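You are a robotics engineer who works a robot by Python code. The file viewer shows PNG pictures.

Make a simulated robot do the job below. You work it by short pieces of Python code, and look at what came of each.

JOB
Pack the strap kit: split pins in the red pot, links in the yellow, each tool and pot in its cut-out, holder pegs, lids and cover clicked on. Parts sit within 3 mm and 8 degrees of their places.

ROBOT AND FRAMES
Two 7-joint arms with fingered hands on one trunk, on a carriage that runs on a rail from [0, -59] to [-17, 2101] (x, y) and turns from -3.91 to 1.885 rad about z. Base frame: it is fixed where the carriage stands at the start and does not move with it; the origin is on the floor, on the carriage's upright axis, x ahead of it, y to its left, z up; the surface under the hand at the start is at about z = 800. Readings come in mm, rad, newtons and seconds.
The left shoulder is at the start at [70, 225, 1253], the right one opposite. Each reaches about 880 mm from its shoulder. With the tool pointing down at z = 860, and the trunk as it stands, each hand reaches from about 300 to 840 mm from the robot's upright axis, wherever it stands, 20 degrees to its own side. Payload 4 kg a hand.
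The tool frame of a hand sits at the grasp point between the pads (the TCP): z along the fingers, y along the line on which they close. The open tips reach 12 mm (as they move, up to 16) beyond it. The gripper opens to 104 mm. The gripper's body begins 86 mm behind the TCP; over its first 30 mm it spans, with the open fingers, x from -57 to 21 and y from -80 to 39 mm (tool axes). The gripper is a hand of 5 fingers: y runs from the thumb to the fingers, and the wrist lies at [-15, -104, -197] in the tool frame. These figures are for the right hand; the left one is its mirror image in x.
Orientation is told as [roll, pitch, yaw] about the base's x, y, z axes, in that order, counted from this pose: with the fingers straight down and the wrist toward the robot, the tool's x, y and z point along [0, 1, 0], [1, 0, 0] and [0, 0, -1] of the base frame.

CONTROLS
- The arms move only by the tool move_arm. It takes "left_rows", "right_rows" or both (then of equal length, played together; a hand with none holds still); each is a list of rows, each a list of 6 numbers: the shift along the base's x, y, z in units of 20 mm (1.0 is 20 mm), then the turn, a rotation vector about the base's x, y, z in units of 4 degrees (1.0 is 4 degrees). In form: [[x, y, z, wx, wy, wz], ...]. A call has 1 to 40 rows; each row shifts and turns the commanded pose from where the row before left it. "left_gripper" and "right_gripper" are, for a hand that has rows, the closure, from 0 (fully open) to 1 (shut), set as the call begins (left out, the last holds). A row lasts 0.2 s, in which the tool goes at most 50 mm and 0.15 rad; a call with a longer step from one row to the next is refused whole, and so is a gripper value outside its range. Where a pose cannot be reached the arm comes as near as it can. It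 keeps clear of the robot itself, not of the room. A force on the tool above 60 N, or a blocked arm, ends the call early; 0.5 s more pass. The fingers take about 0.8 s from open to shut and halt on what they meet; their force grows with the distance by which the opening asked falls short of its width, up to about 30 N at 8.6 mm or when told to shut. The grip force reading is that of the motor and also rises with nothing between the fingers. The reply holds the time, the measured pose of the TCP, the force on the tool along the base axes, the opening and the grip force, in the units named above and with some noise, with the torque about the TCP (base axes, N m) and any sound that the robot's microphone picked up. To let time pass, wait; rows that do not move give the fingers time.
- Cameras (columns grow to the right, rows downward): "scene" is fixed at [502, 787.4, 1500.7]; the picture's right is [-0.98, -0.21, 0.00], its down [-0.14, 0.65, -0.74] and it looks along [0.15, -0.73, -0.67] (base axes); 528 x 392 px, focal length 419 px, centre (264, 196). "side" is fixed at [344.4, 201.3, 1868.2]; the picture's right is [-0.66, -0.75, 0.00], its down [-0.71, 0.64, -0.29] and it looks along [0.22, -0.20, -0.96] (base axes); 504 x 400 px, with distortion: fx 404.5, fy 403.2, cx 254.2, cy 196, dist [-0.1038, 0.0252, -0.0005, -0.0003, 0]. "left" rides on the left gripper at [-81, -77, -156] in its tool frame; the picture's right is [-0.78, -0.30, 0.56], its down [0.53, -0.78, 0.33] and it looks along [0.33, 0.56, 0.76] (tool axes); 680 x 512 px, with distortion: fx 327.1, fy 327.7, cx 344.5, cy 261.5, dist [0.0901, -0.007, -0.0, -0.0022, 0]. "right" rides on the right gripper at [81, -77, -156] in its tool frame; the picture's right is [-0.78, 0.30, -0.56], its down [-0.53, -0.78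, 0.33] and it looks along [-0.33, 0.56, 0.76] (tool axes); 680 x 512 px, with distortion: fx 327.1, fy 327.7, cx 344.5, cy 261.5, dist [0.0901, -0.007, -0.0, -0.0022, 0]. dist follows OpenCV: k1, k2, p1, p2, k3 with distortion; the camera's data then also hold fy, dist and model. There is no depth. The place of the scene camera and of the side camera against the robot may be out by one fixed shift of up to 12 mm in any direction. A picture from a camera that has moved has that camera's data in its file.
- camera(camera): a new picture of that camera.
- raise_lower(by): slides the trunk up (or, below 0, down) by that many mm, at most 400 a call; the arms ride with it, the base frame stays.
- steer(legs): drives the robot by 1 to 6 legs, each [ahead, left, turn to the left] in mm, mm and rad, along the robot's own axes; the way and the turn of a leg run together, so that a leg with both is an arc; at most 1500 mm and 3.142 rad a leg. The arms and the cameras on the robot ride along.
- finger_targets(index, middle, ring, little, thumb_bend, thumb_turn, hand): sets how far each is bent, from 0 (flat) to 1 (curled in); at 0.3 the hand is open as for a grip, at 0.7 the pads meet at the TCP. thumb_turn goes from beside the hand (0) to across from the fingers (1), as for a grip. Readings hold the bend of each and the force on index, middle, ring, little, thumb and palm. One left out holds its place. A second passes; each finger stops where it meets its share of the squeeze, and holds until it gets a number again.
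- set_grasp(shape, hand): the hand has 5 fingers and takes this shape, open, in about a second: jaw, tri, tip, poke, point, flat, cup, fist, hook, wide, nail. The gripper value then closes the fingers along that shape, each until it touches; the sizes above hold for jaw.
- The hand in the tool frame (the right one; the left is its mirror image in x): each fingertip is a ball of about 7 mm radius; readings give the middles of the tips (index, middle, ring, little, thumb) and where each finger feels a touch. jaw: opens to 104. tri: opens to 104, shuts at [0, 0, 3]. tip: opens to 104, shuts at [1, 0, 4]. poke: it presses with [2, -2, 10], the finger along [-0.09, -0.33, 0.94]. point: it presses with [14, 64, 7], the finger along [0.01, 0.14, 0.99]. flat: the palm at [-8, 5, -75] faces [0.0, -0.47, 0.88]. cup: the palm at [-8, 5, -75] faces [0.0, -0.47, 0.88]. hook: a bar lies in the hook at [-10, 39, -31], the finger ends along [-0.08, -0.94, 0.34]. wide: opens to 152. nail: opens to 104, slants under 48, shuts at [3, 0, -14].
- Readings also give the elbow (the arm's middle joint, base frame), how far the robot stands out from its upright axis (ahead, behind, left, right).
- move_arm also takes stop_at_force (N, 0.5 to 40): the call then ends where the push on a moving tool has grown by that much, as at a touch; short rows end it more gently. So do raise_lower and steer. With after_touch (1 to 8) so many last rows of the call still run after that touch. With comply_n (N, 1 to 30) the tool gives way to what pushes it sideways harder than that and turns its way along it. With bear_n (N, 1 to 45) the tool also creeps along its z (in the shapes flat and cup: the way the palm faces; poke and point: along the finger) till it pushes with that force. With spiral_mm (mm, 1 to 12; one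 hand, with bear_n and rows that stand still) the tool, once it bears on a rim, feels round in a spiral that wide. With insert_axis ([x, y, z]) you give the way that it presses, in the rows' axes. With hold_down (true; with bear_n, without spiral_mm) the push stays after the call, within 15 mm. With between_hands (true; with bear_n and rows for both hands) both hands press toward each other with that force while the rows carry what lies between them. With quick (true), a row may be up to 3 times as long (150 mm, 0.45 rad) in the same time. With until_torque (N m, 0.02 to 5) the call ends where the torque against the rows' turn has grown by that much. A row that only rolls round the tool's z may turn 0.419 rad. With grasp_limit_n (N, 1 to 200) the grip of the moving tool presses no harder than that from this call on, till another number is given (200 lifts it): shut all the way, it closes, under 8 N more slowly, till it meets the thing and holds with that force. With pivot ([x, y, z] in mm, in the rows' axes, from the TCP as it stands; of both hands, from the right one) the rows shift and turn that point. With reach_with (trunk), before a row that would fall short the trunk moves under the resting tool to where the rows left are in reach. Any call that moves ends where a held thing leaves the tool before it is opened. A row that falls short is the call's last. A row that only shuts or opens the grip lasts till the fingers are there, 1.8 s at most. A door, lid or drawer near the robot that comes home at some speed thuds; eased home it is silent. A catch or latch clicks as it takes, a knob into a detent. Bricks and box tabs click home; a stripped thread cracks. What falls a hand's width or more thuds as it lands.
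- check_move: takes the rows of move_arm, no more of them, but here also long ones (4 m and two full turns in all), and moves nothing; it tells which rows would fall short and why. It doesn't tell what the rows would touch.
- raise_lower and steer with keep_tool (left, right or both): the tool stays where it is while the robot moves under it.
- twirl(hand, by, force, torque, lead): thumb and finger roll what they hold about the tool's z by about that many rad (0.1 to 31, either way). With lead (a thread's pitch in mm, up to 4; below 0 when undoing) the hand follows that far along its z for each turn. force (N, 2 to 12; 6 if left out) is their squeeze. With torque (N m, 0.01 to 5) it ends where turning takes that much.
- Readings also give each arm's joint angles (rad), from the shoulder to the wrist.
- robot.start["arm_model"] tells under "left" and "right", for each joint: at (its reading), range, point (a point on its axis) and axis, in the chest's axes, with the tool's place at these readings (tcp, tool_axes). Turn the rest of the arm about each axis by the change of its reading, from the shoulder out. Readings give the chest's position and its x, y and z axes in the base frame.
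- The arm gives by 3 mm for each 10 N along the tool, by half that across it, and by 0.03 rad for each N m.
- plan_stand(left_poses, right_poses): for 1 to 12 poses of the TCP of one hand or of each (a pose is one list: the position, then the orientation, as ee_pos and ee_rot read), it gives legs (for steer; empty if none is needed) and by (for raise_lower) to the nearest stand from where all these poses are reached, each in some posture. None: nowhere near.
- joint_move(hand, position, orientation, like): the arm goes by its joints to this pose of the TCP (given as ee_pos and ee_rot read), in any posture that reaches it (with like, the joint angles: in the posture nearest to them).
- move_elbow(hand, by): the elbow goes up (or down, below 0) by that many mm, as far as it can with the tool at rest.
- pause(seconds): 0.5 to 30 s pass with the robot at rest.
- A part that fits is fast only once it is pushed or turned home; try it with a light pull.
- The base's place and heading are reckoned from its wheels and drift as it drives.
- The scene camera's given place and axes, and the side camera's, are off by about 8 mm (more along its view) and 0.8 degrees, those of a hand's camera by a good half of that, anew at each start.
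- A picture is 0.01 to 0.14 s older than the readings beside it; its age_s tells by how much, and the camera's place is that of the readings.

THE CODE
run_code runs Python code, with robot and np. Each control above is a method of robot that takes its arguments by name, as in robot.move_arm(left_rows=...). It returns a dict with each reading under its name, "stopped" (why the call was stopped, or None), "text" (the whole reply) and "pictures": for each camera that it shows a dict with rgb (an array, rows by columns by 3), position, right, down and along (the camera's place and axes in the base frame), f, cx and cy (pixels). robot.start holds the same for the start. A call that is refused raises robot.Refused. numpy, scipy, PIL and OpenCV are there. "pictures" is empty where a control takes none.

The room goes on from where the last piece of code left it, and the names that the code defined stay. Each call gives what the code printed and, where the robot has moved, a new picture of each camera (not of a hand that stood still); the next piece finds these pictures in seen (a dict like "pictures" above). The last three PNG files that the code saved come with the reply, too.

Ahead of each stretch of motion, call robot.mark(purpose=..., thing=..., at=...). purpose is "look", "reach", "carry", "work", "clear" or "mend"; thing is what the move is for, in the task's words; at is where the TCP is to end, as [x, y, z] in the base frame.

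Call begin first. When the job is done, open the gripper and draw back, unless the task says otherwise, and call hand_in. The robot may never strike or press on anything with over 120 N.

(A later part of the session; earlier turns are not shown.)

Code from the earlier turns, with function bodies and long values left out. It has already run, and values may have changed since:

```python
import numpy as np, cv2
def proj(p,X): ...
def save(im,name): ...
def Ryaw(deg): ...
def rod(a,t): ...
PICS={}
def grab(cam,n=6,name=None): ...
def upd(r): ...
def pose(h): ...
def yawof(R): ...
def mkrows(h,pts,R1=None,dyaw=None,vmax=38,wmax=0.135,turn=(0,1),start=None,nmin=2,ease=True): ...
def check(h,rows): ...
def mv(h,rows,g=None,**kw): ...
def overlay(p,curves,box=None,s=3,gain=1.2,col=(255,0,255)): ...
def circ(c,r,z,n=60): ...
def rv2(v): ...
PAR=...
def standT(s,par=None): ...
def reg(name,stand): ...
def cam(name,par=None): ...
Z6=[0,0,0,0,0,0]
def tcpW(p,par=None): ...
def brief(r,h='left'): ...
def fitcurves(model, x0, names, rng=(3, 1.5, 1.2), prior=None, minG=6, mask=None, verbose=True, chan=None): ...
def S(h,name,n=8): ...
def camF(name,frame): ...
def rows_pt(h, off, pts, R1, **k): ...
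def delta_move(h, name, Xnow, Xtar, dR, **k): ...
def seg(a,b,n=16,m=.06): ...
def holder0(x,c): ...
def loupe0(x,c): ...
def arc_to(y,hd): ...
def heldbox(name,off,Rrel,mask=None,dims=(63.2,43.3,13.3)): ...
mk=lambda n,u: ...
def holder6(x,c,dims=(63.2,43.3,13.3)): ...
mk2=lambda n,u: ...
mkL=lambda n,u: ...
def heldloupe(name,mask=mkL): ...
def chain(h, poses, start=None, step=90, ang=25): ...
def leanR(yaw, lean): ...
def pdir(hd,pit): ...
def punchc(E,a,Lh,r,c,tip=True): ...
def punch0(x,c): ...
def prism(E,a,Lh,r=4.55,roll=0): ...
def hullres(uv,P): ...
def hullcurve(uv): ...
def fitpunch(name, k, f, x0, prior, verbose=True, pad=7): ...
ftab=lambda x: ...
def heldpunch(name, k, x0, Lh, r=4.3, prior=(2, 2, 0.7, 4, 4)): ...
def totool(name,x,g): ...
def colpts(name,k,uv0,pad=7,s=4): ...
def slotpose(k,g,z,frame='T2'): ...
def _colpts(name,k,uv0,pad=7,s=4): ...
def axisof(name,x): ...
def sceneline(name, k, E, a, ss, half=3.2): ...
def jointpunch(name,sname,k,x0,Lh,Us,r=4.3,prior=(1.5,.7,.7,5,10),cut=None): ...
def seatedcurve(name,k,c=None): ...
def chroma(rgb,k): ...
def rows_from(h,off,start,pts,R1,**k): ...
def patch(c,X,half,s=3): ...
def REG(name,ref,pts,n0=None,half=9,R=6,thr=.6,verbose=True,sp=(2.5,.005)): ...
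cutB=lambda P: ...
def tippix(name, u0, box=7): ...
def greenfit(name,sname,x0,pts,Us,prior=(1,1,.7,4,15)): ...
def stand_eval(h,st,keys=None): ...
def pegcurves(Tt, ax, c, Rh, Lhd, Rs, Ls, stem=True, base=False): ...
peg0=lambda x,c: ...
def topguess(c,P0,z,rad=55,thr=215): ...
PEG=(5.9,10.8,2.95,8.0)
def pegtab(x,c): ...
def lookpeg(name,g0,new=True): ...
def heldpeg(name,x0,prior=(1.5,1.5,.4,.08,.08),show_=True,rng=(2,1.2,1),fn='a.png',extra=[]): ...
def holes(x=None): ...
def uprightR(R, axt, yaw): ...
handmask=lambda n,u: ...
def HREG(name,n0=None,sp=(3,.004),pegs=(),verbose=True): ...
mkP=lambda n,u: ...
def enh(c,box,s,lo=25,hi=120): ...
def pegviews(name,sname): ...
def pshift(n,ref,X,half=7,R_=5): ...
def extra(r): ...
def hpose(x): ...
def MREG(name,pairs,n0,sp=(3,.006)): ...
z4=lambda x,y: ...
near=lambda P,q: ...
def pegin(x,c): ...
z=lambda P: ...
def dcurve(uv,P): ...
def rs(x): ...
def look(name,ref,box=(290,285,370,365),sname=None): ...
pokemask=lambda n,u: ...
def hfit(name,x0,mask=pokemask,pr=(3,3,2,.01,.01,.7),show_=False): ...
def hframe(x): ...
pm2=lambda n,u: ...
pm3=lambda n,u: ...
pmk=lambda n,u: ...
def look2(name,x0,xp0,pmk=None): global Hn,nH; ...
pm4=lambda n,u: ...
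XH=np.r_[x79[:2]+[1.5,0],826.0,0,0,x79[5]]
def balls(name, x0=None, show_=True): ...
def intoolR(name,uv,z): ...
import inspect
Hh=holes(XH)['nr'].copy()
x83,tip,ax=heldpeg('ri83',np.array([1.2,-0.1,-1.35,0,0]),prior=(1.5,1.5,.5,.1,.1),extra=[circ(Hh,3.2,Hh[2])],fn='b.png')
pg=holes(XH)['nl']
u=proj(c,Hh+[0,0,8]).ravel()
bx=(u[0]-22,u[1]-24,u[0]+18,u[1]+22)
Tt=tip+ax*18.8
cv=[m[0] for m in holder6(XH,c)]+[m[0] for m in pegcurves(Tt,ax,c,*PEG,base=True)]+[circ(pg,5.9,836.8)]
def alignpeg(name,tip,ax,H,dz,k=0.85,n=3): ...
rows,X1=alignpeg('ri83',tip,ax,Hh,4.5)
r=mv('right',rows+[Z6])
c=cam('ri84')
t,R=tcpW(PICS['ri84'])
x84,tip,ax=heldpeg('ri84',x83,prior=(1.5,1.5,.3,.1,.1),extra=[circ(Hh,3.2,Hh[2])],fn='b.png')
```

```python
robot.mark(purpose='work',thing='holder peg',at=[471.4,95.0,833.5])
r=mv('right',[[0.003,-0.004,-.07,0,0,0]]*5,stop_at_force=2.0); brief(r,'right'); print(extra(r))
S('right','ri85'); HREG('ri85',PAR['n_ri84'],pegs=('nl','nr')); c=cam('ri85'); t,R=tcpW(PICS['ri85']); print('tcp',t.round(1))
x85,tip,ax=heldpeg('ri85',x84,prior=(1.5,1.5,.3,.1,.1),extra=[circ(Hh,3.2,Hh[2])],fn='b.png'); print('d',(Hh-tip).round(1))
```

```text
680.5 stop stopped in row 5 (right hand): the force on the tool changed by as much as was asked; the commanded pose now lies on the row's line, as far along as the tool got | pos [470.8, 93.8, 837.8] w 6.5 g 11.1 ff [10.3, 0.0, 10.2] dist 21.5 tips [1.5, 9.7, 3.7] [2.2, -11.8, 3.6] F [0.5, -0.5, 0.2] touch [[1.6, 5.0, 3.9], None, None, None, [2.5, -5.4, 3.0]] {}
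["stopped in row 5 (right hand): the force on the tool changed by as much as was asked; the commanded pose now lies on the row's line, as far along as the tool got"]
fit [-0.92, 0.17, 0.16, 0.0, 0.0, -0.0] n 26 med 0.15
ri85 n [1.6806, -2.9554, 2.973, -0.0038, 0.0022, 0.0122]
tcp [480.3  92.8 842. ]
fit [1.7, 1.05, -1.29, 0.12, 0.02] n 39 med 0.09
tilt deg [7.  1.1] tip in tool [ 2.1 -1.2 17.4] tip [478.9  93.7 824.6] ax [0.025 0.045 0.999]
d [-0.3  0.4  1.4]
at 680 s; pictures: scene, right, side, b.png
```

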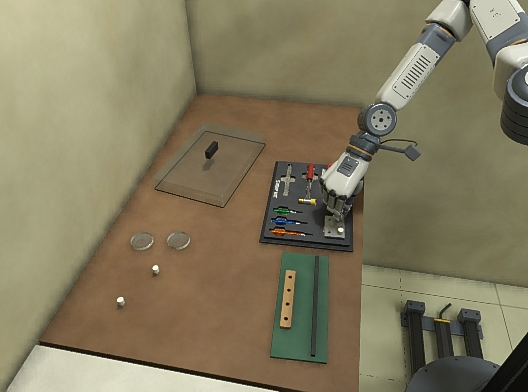

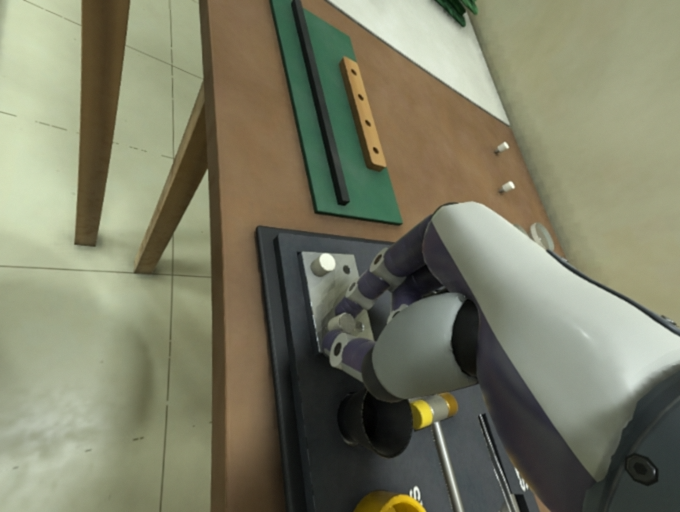

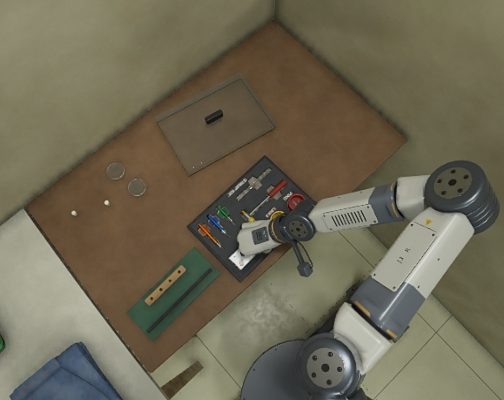

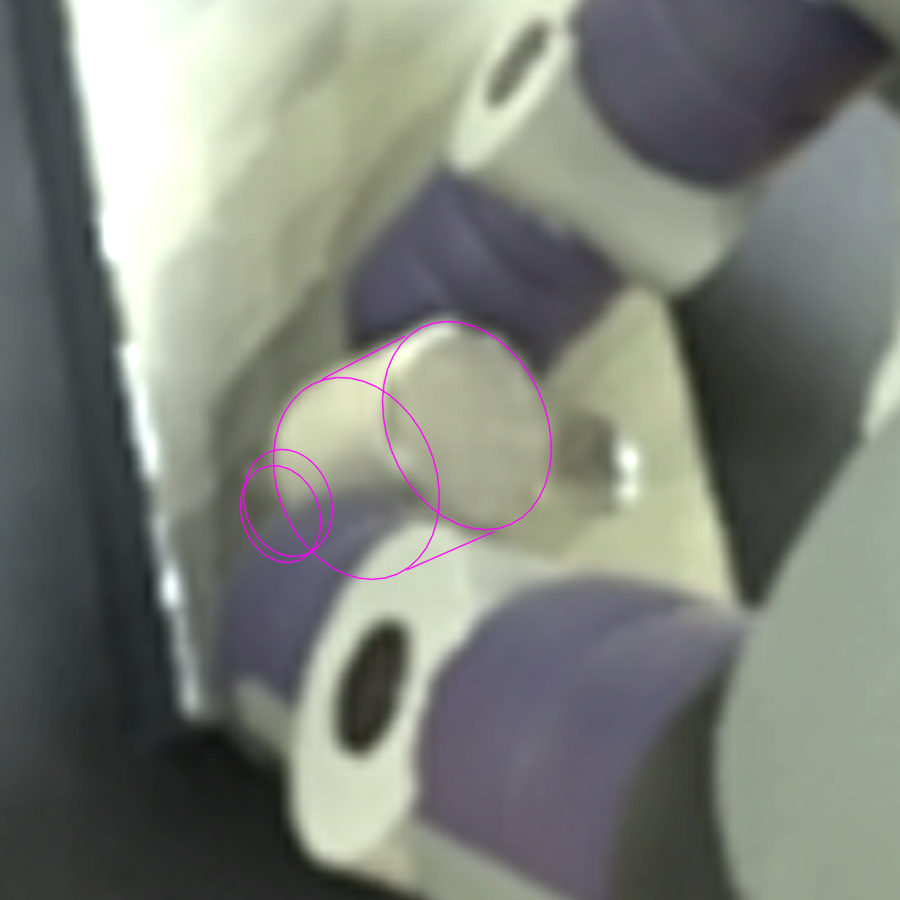

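```python
r=mv('right',[Z6]*8,bear_n=13,insert_axis=[0,0,-1]); brief(r,'right'); print(extra(r))
S('right','ri86'); HREG('ri86',PAR['n_ri85'],pegs=('nl','nr')); c=cam('ri86'); t,R=tcpW(PICS['ri86']); print('tcp',t.round(1))
x86,tip,ax=heldpeg('ri86',x85,prior=(1.5,1.5,1,.1,.1),extra=[circ(Hh,3.2,Hh[2])],fn='b.png'); print('d',(Hh-tip).round(1))
```

```text
682.2 stop None | pos [471.5, 93.6, 833.8] w 7.7 g 11.3 ff [11.4, 0.0, 21.7] dist 20.5 tips [2.1, 8.7, 4.0] [2.2, -11.8, 3.6] F [-0.84, -1.35, 9.82] touch [[1.5, 4.5, 4.4], None, None, None, [2.7, -9.1, 6.7]] {}
[]
fit [-0.04, -1.49, 0.07, 0.0, 0.0, -0.0] n 25 med 0.11
ri86 n [1.6822, -1.4619, 2.8997, -0.0047, 0.0021, 0.0139]
tcp [480.9  93.7 838.3]
fit [1.52, 1.29, -0.96, 0.07, -0.04] n 39 med 0.1
tilt deg [ 4.3 -2.6] tip in tool [ 0.7 -0.1 17.8] tip [481.2  94.8 820.5] ax [-0.054  0.039  0.998]
d [-2.7 -0.7  5.5]
at 682 s; pictures: scene, side, b.png
```

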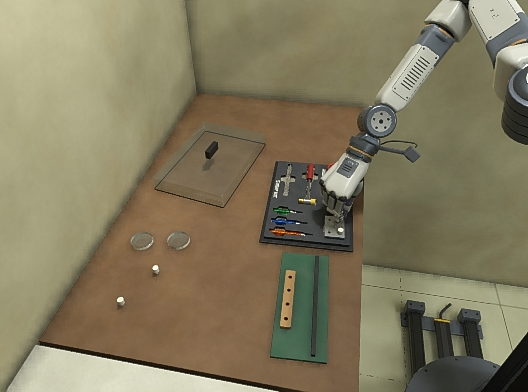

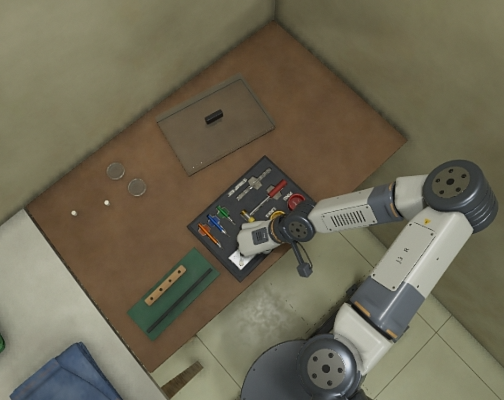

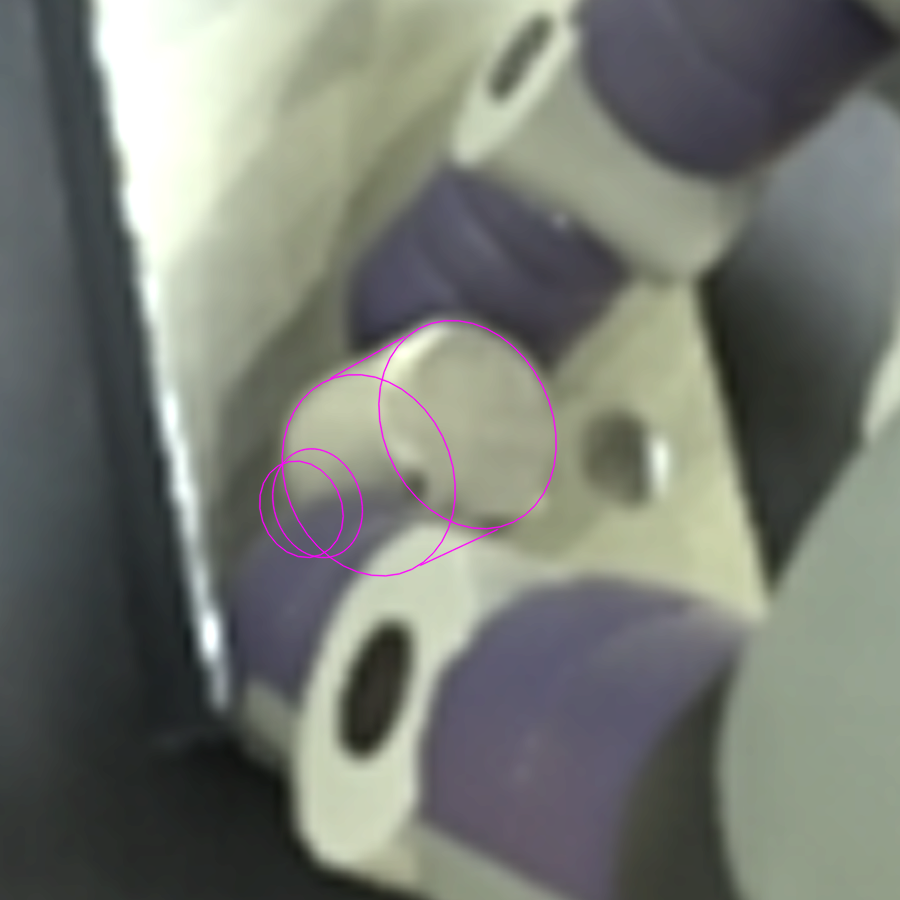

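```python
print(r['right_ft_force'],r['right_finger forces']); r2=robot.camera(camera='right'); print(r2.get('right_ft_force'),r2.get('right_finger forces'),r2['text'][:600])
```

```text
[-1.9, -2.8, 12.5] [11.4, 0.0, 0.0, 0.1, 21.7, 0.0]
None None taken
at 682 s; pictures: none, as the robot has not moved
```

```python
r=mv('right',[[0,0,.17,0,0,0],Z6]); brief(r,'right'); print(r['right_ft_force'])
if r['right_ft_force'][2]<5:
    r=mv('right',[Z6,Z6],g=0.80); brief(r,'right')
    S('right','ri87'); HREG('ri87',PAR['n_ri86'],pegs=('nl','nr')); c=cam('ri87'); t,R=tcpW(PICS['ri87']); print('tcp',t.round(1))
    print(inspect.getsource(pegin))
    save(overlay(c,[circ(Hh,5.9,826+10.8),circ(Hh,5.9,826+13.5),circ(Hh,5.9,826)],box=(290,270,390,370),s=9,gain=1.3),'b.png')
```

```text
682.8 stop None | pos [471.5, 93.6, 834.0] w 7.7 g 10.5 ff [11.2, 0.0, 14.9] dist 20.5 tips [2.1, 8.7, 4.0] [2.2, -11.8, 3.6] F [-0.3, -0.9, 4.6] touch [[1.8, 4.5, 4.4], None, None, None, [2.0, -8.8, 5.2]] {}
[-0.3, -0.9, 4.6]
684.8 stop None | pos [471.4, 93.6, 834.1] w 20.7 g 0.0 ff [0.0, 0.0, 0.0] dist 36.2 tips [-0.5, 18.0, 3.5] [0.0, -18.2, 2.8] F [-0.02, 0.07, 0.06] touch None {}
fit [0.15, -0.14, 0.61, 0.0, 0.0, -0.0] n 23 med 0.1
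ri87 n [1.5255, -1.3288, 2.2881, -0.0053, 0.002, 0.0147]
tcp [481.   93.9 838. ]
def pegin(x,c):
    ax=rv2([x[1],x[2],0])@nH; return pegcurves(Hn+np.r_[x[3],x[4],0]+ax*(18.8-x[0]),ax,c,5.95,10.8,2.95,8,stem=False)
at 685 s; pictures: scene, right, side, b.png
```

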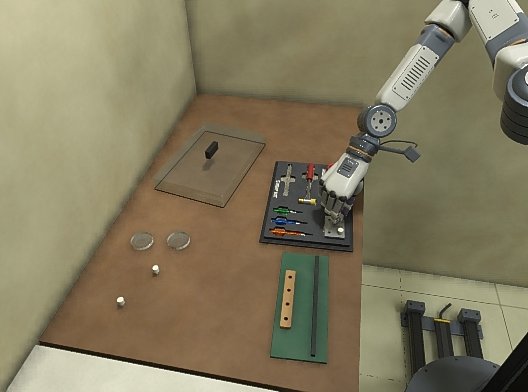

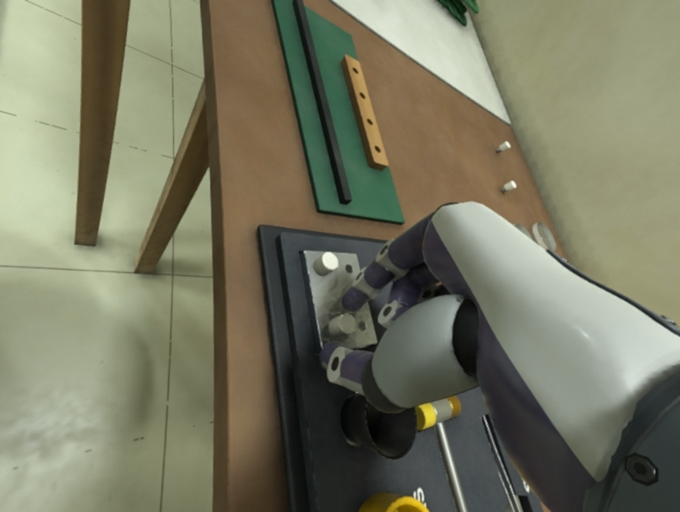

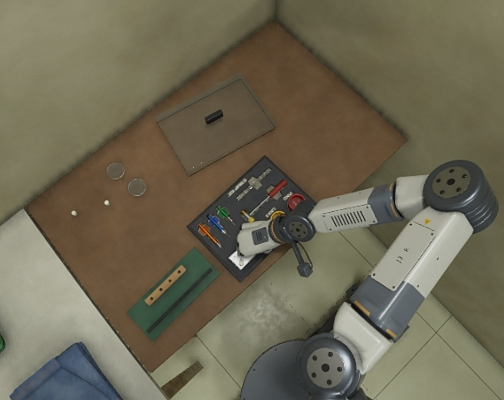

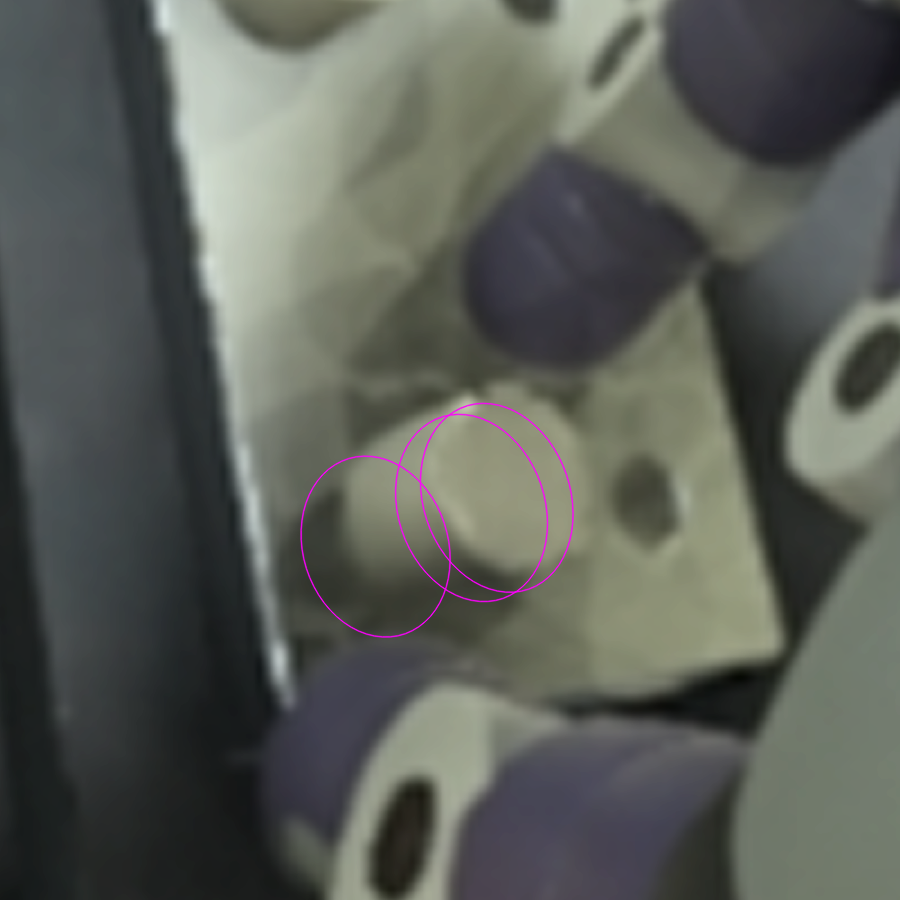

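```python
Rz,_=standT('T2'); t,R=tcpW(PICS['ri87']); p0,Rs=pose('right')
dR=Ryaw(yawof(R))@R.T; Rn=dR@R
Xt=np.r_[Hh[:2]+[.2,.3],826+15+11+5]-Rn@np.array([1.5,0,0])
P1=p0+(Xt-t)@Rz; R1=Rz.T@dR@Rz@Rs
rows=mkrows('right',[p0+[0,0,12],P1],R1,nmin=3,turn=(.3,1)); print(np.round(rows,2))
robot.mark(purpose='work',thing='holder peg',at=[float(v) for v in P1-[0,0,9]])
r=mv('right',rows); r=mv('right',[Z6]*2,g=1.0,grasp_limit_n=15); brief(r,'right')
S('right','ri88'); HREG('ri88',PAR['n_ri87'],pegs=('nl','nr')); c=cam('ri88'); t,R=tcpW(PICS['ri88']); print('tcp',t.round(1))
f=np.array(r['right_fingertips']); mid=t+R@((f[0]+f[4])/2); print('mid',mid.round(1),'hole',Hh.round(1))
save(overlay(c,[circ(Hh,5.9,826+10.8),circ(Hh,5.9,826+15),circ(Hh,5.9,826)],box=(290,270,390,370),s=9,gain=1.3),'b.png')
```

```text
[[-0.   -0.    0.44 -0.17  0.18  0.  ]
 [-0.02 -0.01  0.34 -0.37  0.39  0.01]
 [-0.02 -0.01  0.17 -0.19  0.19  0.  ]]
687.3 stop None | pos [471.1, 93.4, 851.4] w 0.1 g 15.0 ff [0.1, 0.1, 0.0] dist 9.1 tips [3.5, 2.5, 4.5] [-0.2, -5.4, 2.0] F [-0.05, 0.02, 0.19] touch None {}
fit [0.61, 1.68, -0.74, 0.0, 0.0, -0.0] n 30 med 0.12
ri88 n [0.9622, -3.0238, 3.0297, -0.0054, 0.0019, 0.0156]
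tcp [479.4  92.3 855.6]
mid [477.2  91.9 852.3] hole [478.5  94.1 826. ]
at 688 s; pictures: scene, right, side, b.png
```

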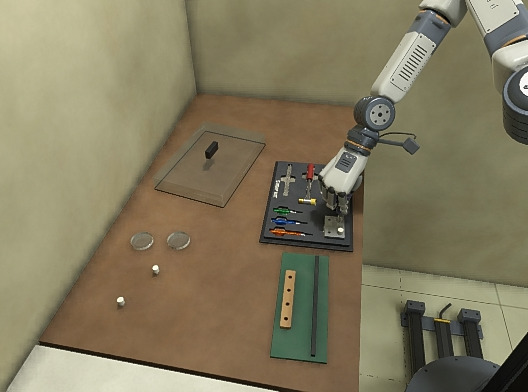

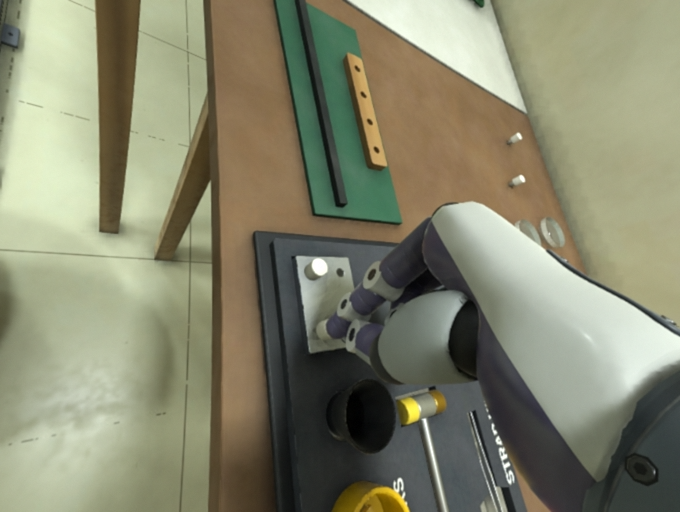

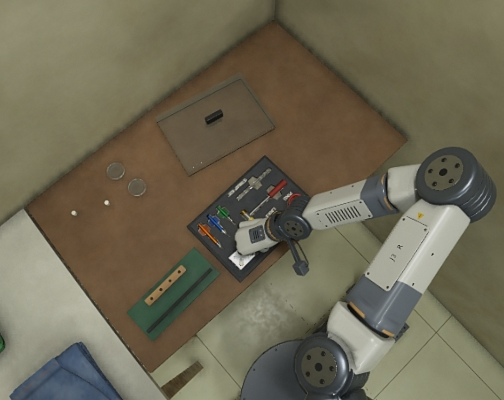

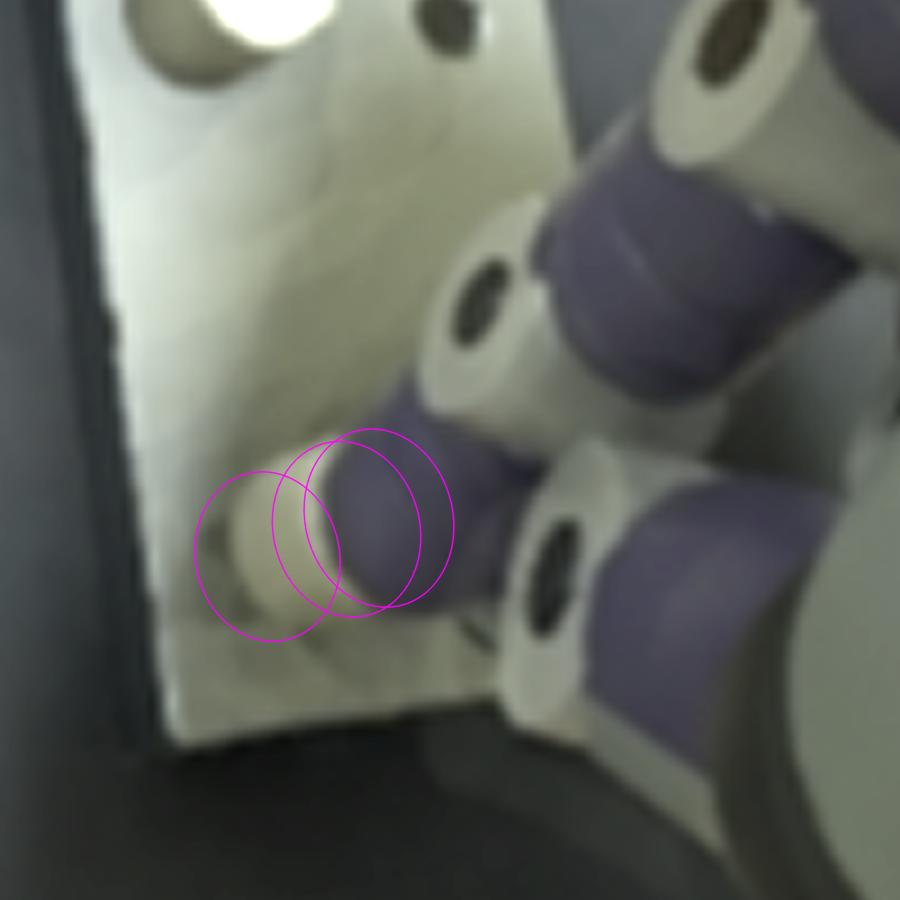

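```python
pp=t+R@np.array([3.8,3.5,11.5]); print('press point',pp.round(1))
d=(np.r_[Hh[:2]+[.1,.3],841.5]-pp)@Rz; print(d.round(1))
r=mv('right',[[d[0]/20,d[1]/20,-.06,0,0,0],[0,0,-.08,0,0,0],[0,0,-.08,0,0,0],[0,0,-.06,0,0,0]],stop_at_force=2); brief(r,'right')
r=mv('right',[Z6]*8,bear_n=14,insert_axis=[0,0,-1]); brief(r,'right'); print(extra(r),r['right_ft_force'])
S('right','ri89'); HREG('ri89',PAR['n_ri88'],pegs=('nl','nr')); c=cam('ri89'); t,R=tcpW(PICS['ri89']); print('tcp',t.round(1))
save(overlay(c,[circ(Hh,5.9,826+10.8),circ(Hh,5.9,826)],box=(290,270,390,370),s=9,gain=1.3),'b.png')
```

```text
press point [477.9  97.2 844.1]
[ 0.8 -2.9 -2.6]
689.8 stop stopped in row 4 (right hand): the force on the tool changed by as much as was asked; the commanded pose now lies on the row's line, as far along as the tool got | pos [473.0, 91.1, 847.2] w 0.1 g 14.9 ff [0.1, 0.1, 0.1] dist 13.5 tips [3.8, -5.2, 1.5] [-6.5, 3.4, 0.4] F [0.6, -0.1, 0.9] touch None {}
692.0 stop None | pos [469.3, 89.8, 829.7] w 0.1 g 14.6 ff [15.6, 0.0, 0.1] dist 12.8 tips [3.8, -7.0, -0.1] [-7.8, -2.1, 1.9] F [-0.87, -2.33, 3.06] touch [[2.2, -2.2, -0.1], None, None, None, None] {}
[] [-3.0, -5.2, 8.9]
fit [0.13, 1.07, 0.15, 0.0, 0.0, -0.0] n 16 med 0.13
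ri89 n [0.8602, -4.0947, 2.8793, -0.0067, 0.0018, 0.019]
tcp [478.6  87.4 834. ]
at 692 s; pictures: scene, right, side, b.png
```

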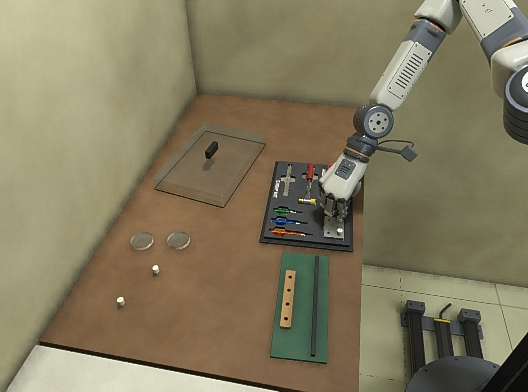

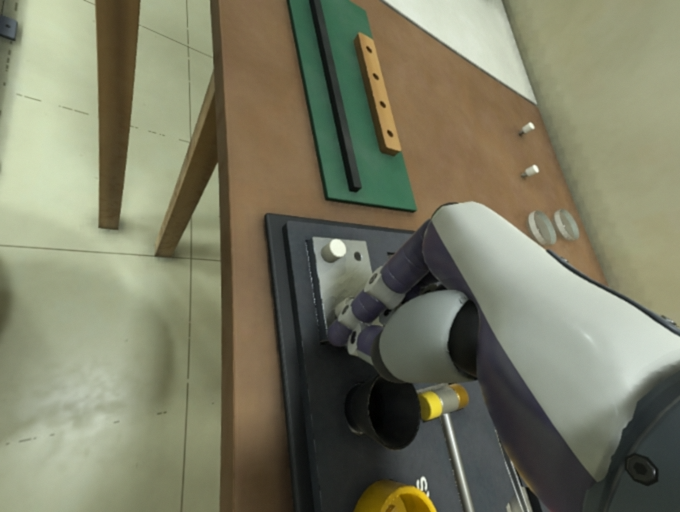

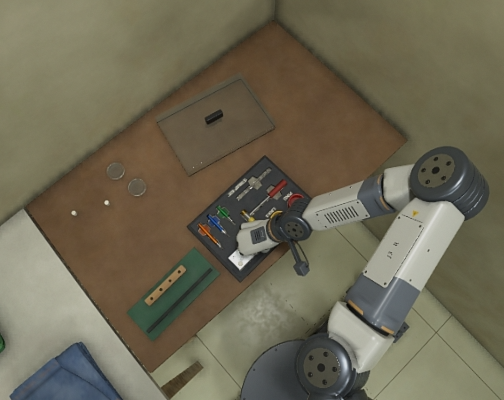

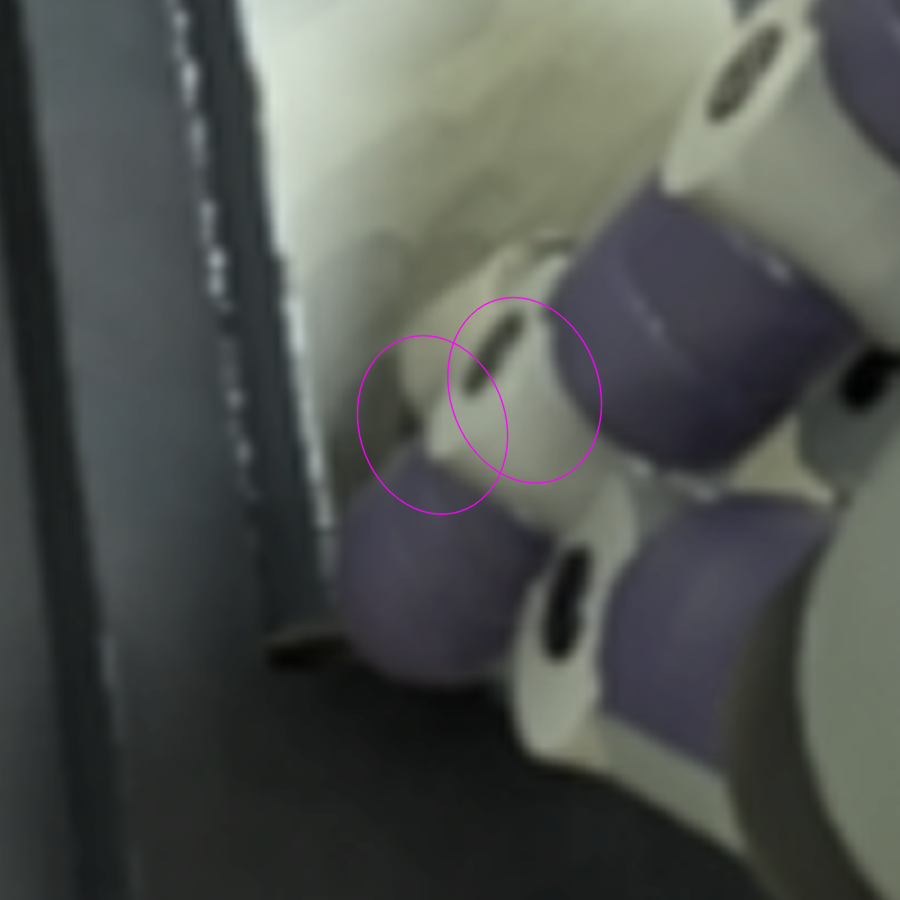

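```python
robot.mark(purpose='mend',thing='holder peg',at=[468,87,856])
r=mv('right',[[-.15,-.15,.25,0,0,0],[-.05,-.05,.45,0,0,0],[0,0,.45,0,0,0],[0,0,.3,0,0,0]]); brief(r,'right'); print(r['right_ft_force'])
S('right','ri90'); HREG('ri90',PAR['n_ri88'],pegs=('nl','nr')); c=cam('ri90'); t,R=tcpW(PICS['ri90']); print('tcp',t.round(1))
save(overlay(c,[m[0] for m in holder6(XH,c)]+[circ(Hh,5.9,826+10.8),circ(Hh,5.9,826)],box=(270,240,390,370),s=7,gain=1.3),'b.png')
pegviews('ri90','sc40')
```

```text
693.3 stop None | pos [467.4, 86.8, 855.0] w 0.1 g 15.3 ff [0.1, 0.1, 0.0] dist 10.8 tips [2.8, -3.9, 1.8] [-7.4, -0.7, 0.5] F [-0.1, 0.2, -0.6] touch None {}
[-0.1, 0.2, -0.6]
fit [0.34, 2.2, -0.82, 0.0, 0.0, -0.01] n 28 med 0.14
ri90 n [0.6754, -5.2367, 3.8453, -0.0057, 0.0019, 0.029]
tcp [475.   83.8 860.4]
at 716 s; pictures: scene, right, side, b.png, a.png
```

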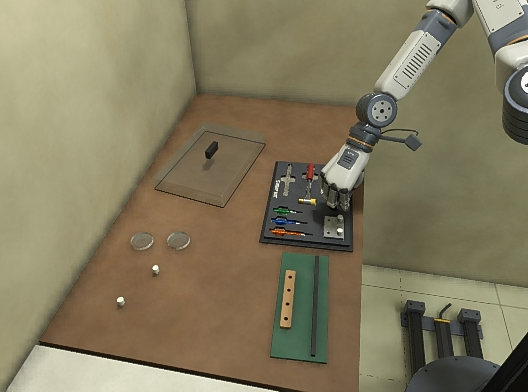

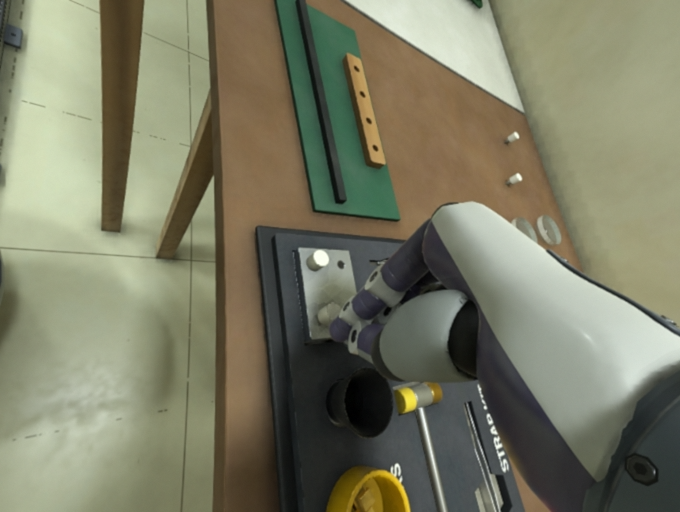

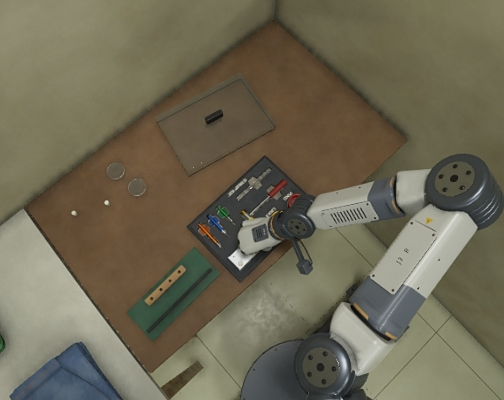

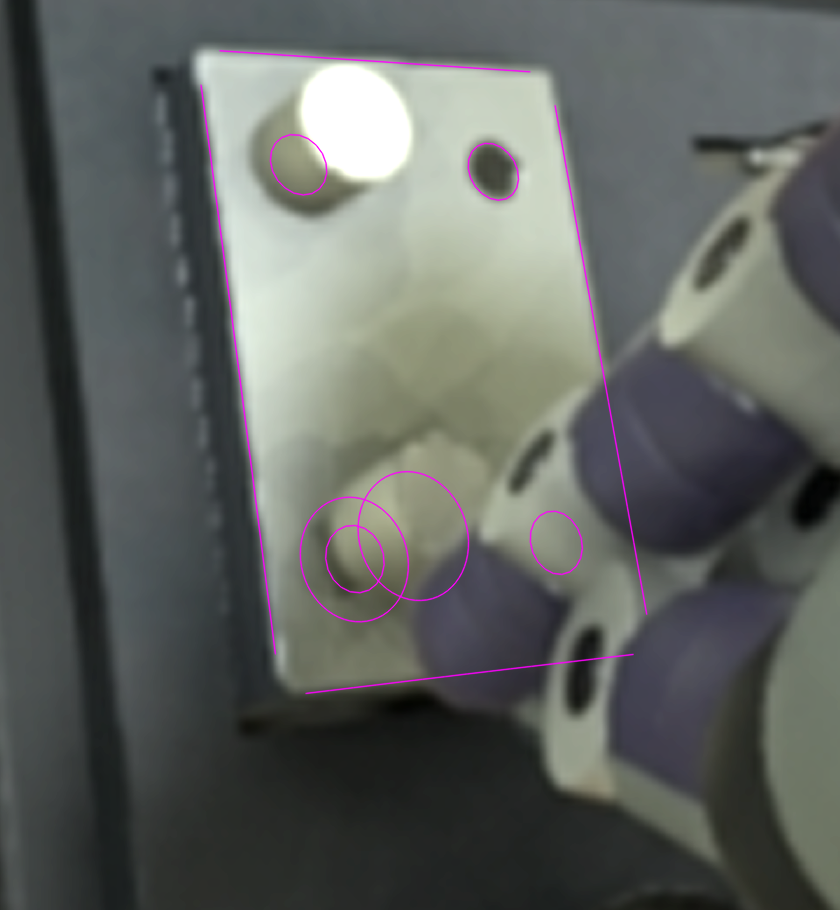

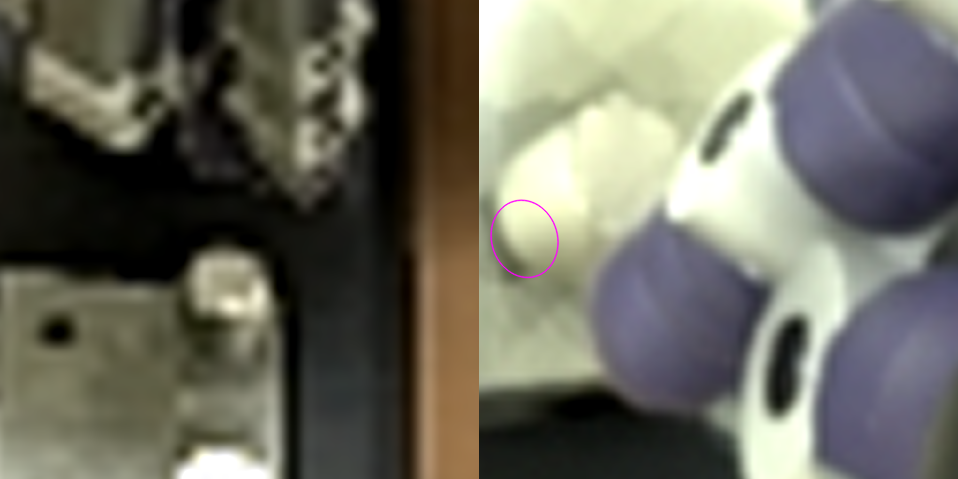

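```python
r=upd(robot.set_grasp(shape='poke',hand='right')); brief(r,'right')
S('right','ri91'); HREG('ri91',PAR['n_ri90'],pegs=('nl','nr')); c=cam('ri91'); t,R=tcpW(PICS['ri91']); print('tcp',t.round(1))
Hn=Hh.copy(); nH=np.array([0,0,1.])
def fitin(name,x0=(4,0,0,0,0),pr=(1.5,.12,.12,.3,.3),mask=handmask,fn='b.png'):
    x=fitcurves(pegin,np.array(x0,float),[name],prior=list(pr),mask=mask,rng=(2,1.2,1),minG=3); c=cam(name)
    ax=rv2([x[1],x[2],0])@nH; top=Hn+np.r_[x[3],x[4],0]+ax*(18.8-x[0]); u=proj(c,Hn+[0,0,8]).ravel()
    save(overlay(c,[m_[0] for m_ in pegin(x,c)],box=(u[0]-40,u[1]-40,u[0]+50,u[1]+40),s=10,gain=1.3),fn); print('top-hole',(top-Hn).round(1)); return x,top
xin,top=fitin('ri91',(4,-.14,0,0,0))
```

```text
719.4 stop None | pos [467.3, 86.8, 855.6] w 0.1 g 0.0 ff [0.0, 0.0, 0.0] dist 57.5 tips [-0.1, 14.1, 6.5] [36.5, 39.9, -29.5] F [1.2, 0.0, 0.8] touch None {}
fit [-0.18, 0.08, 0.4, -0.0, -0.0, 0.0] n 28 med 0.07
ri91 n [0.8571, -5.315, 3.4474, -0.0056, 0.002, 0.0288]
tcp [475.1  83.7 860.3]
fit [2.35, -0.14, 0.06, 0.06, -0.02] n 17 med 0.05
top-hole [ 1.   2.3 16.2]
at 719 s; pictures: scene, side, b.png
```

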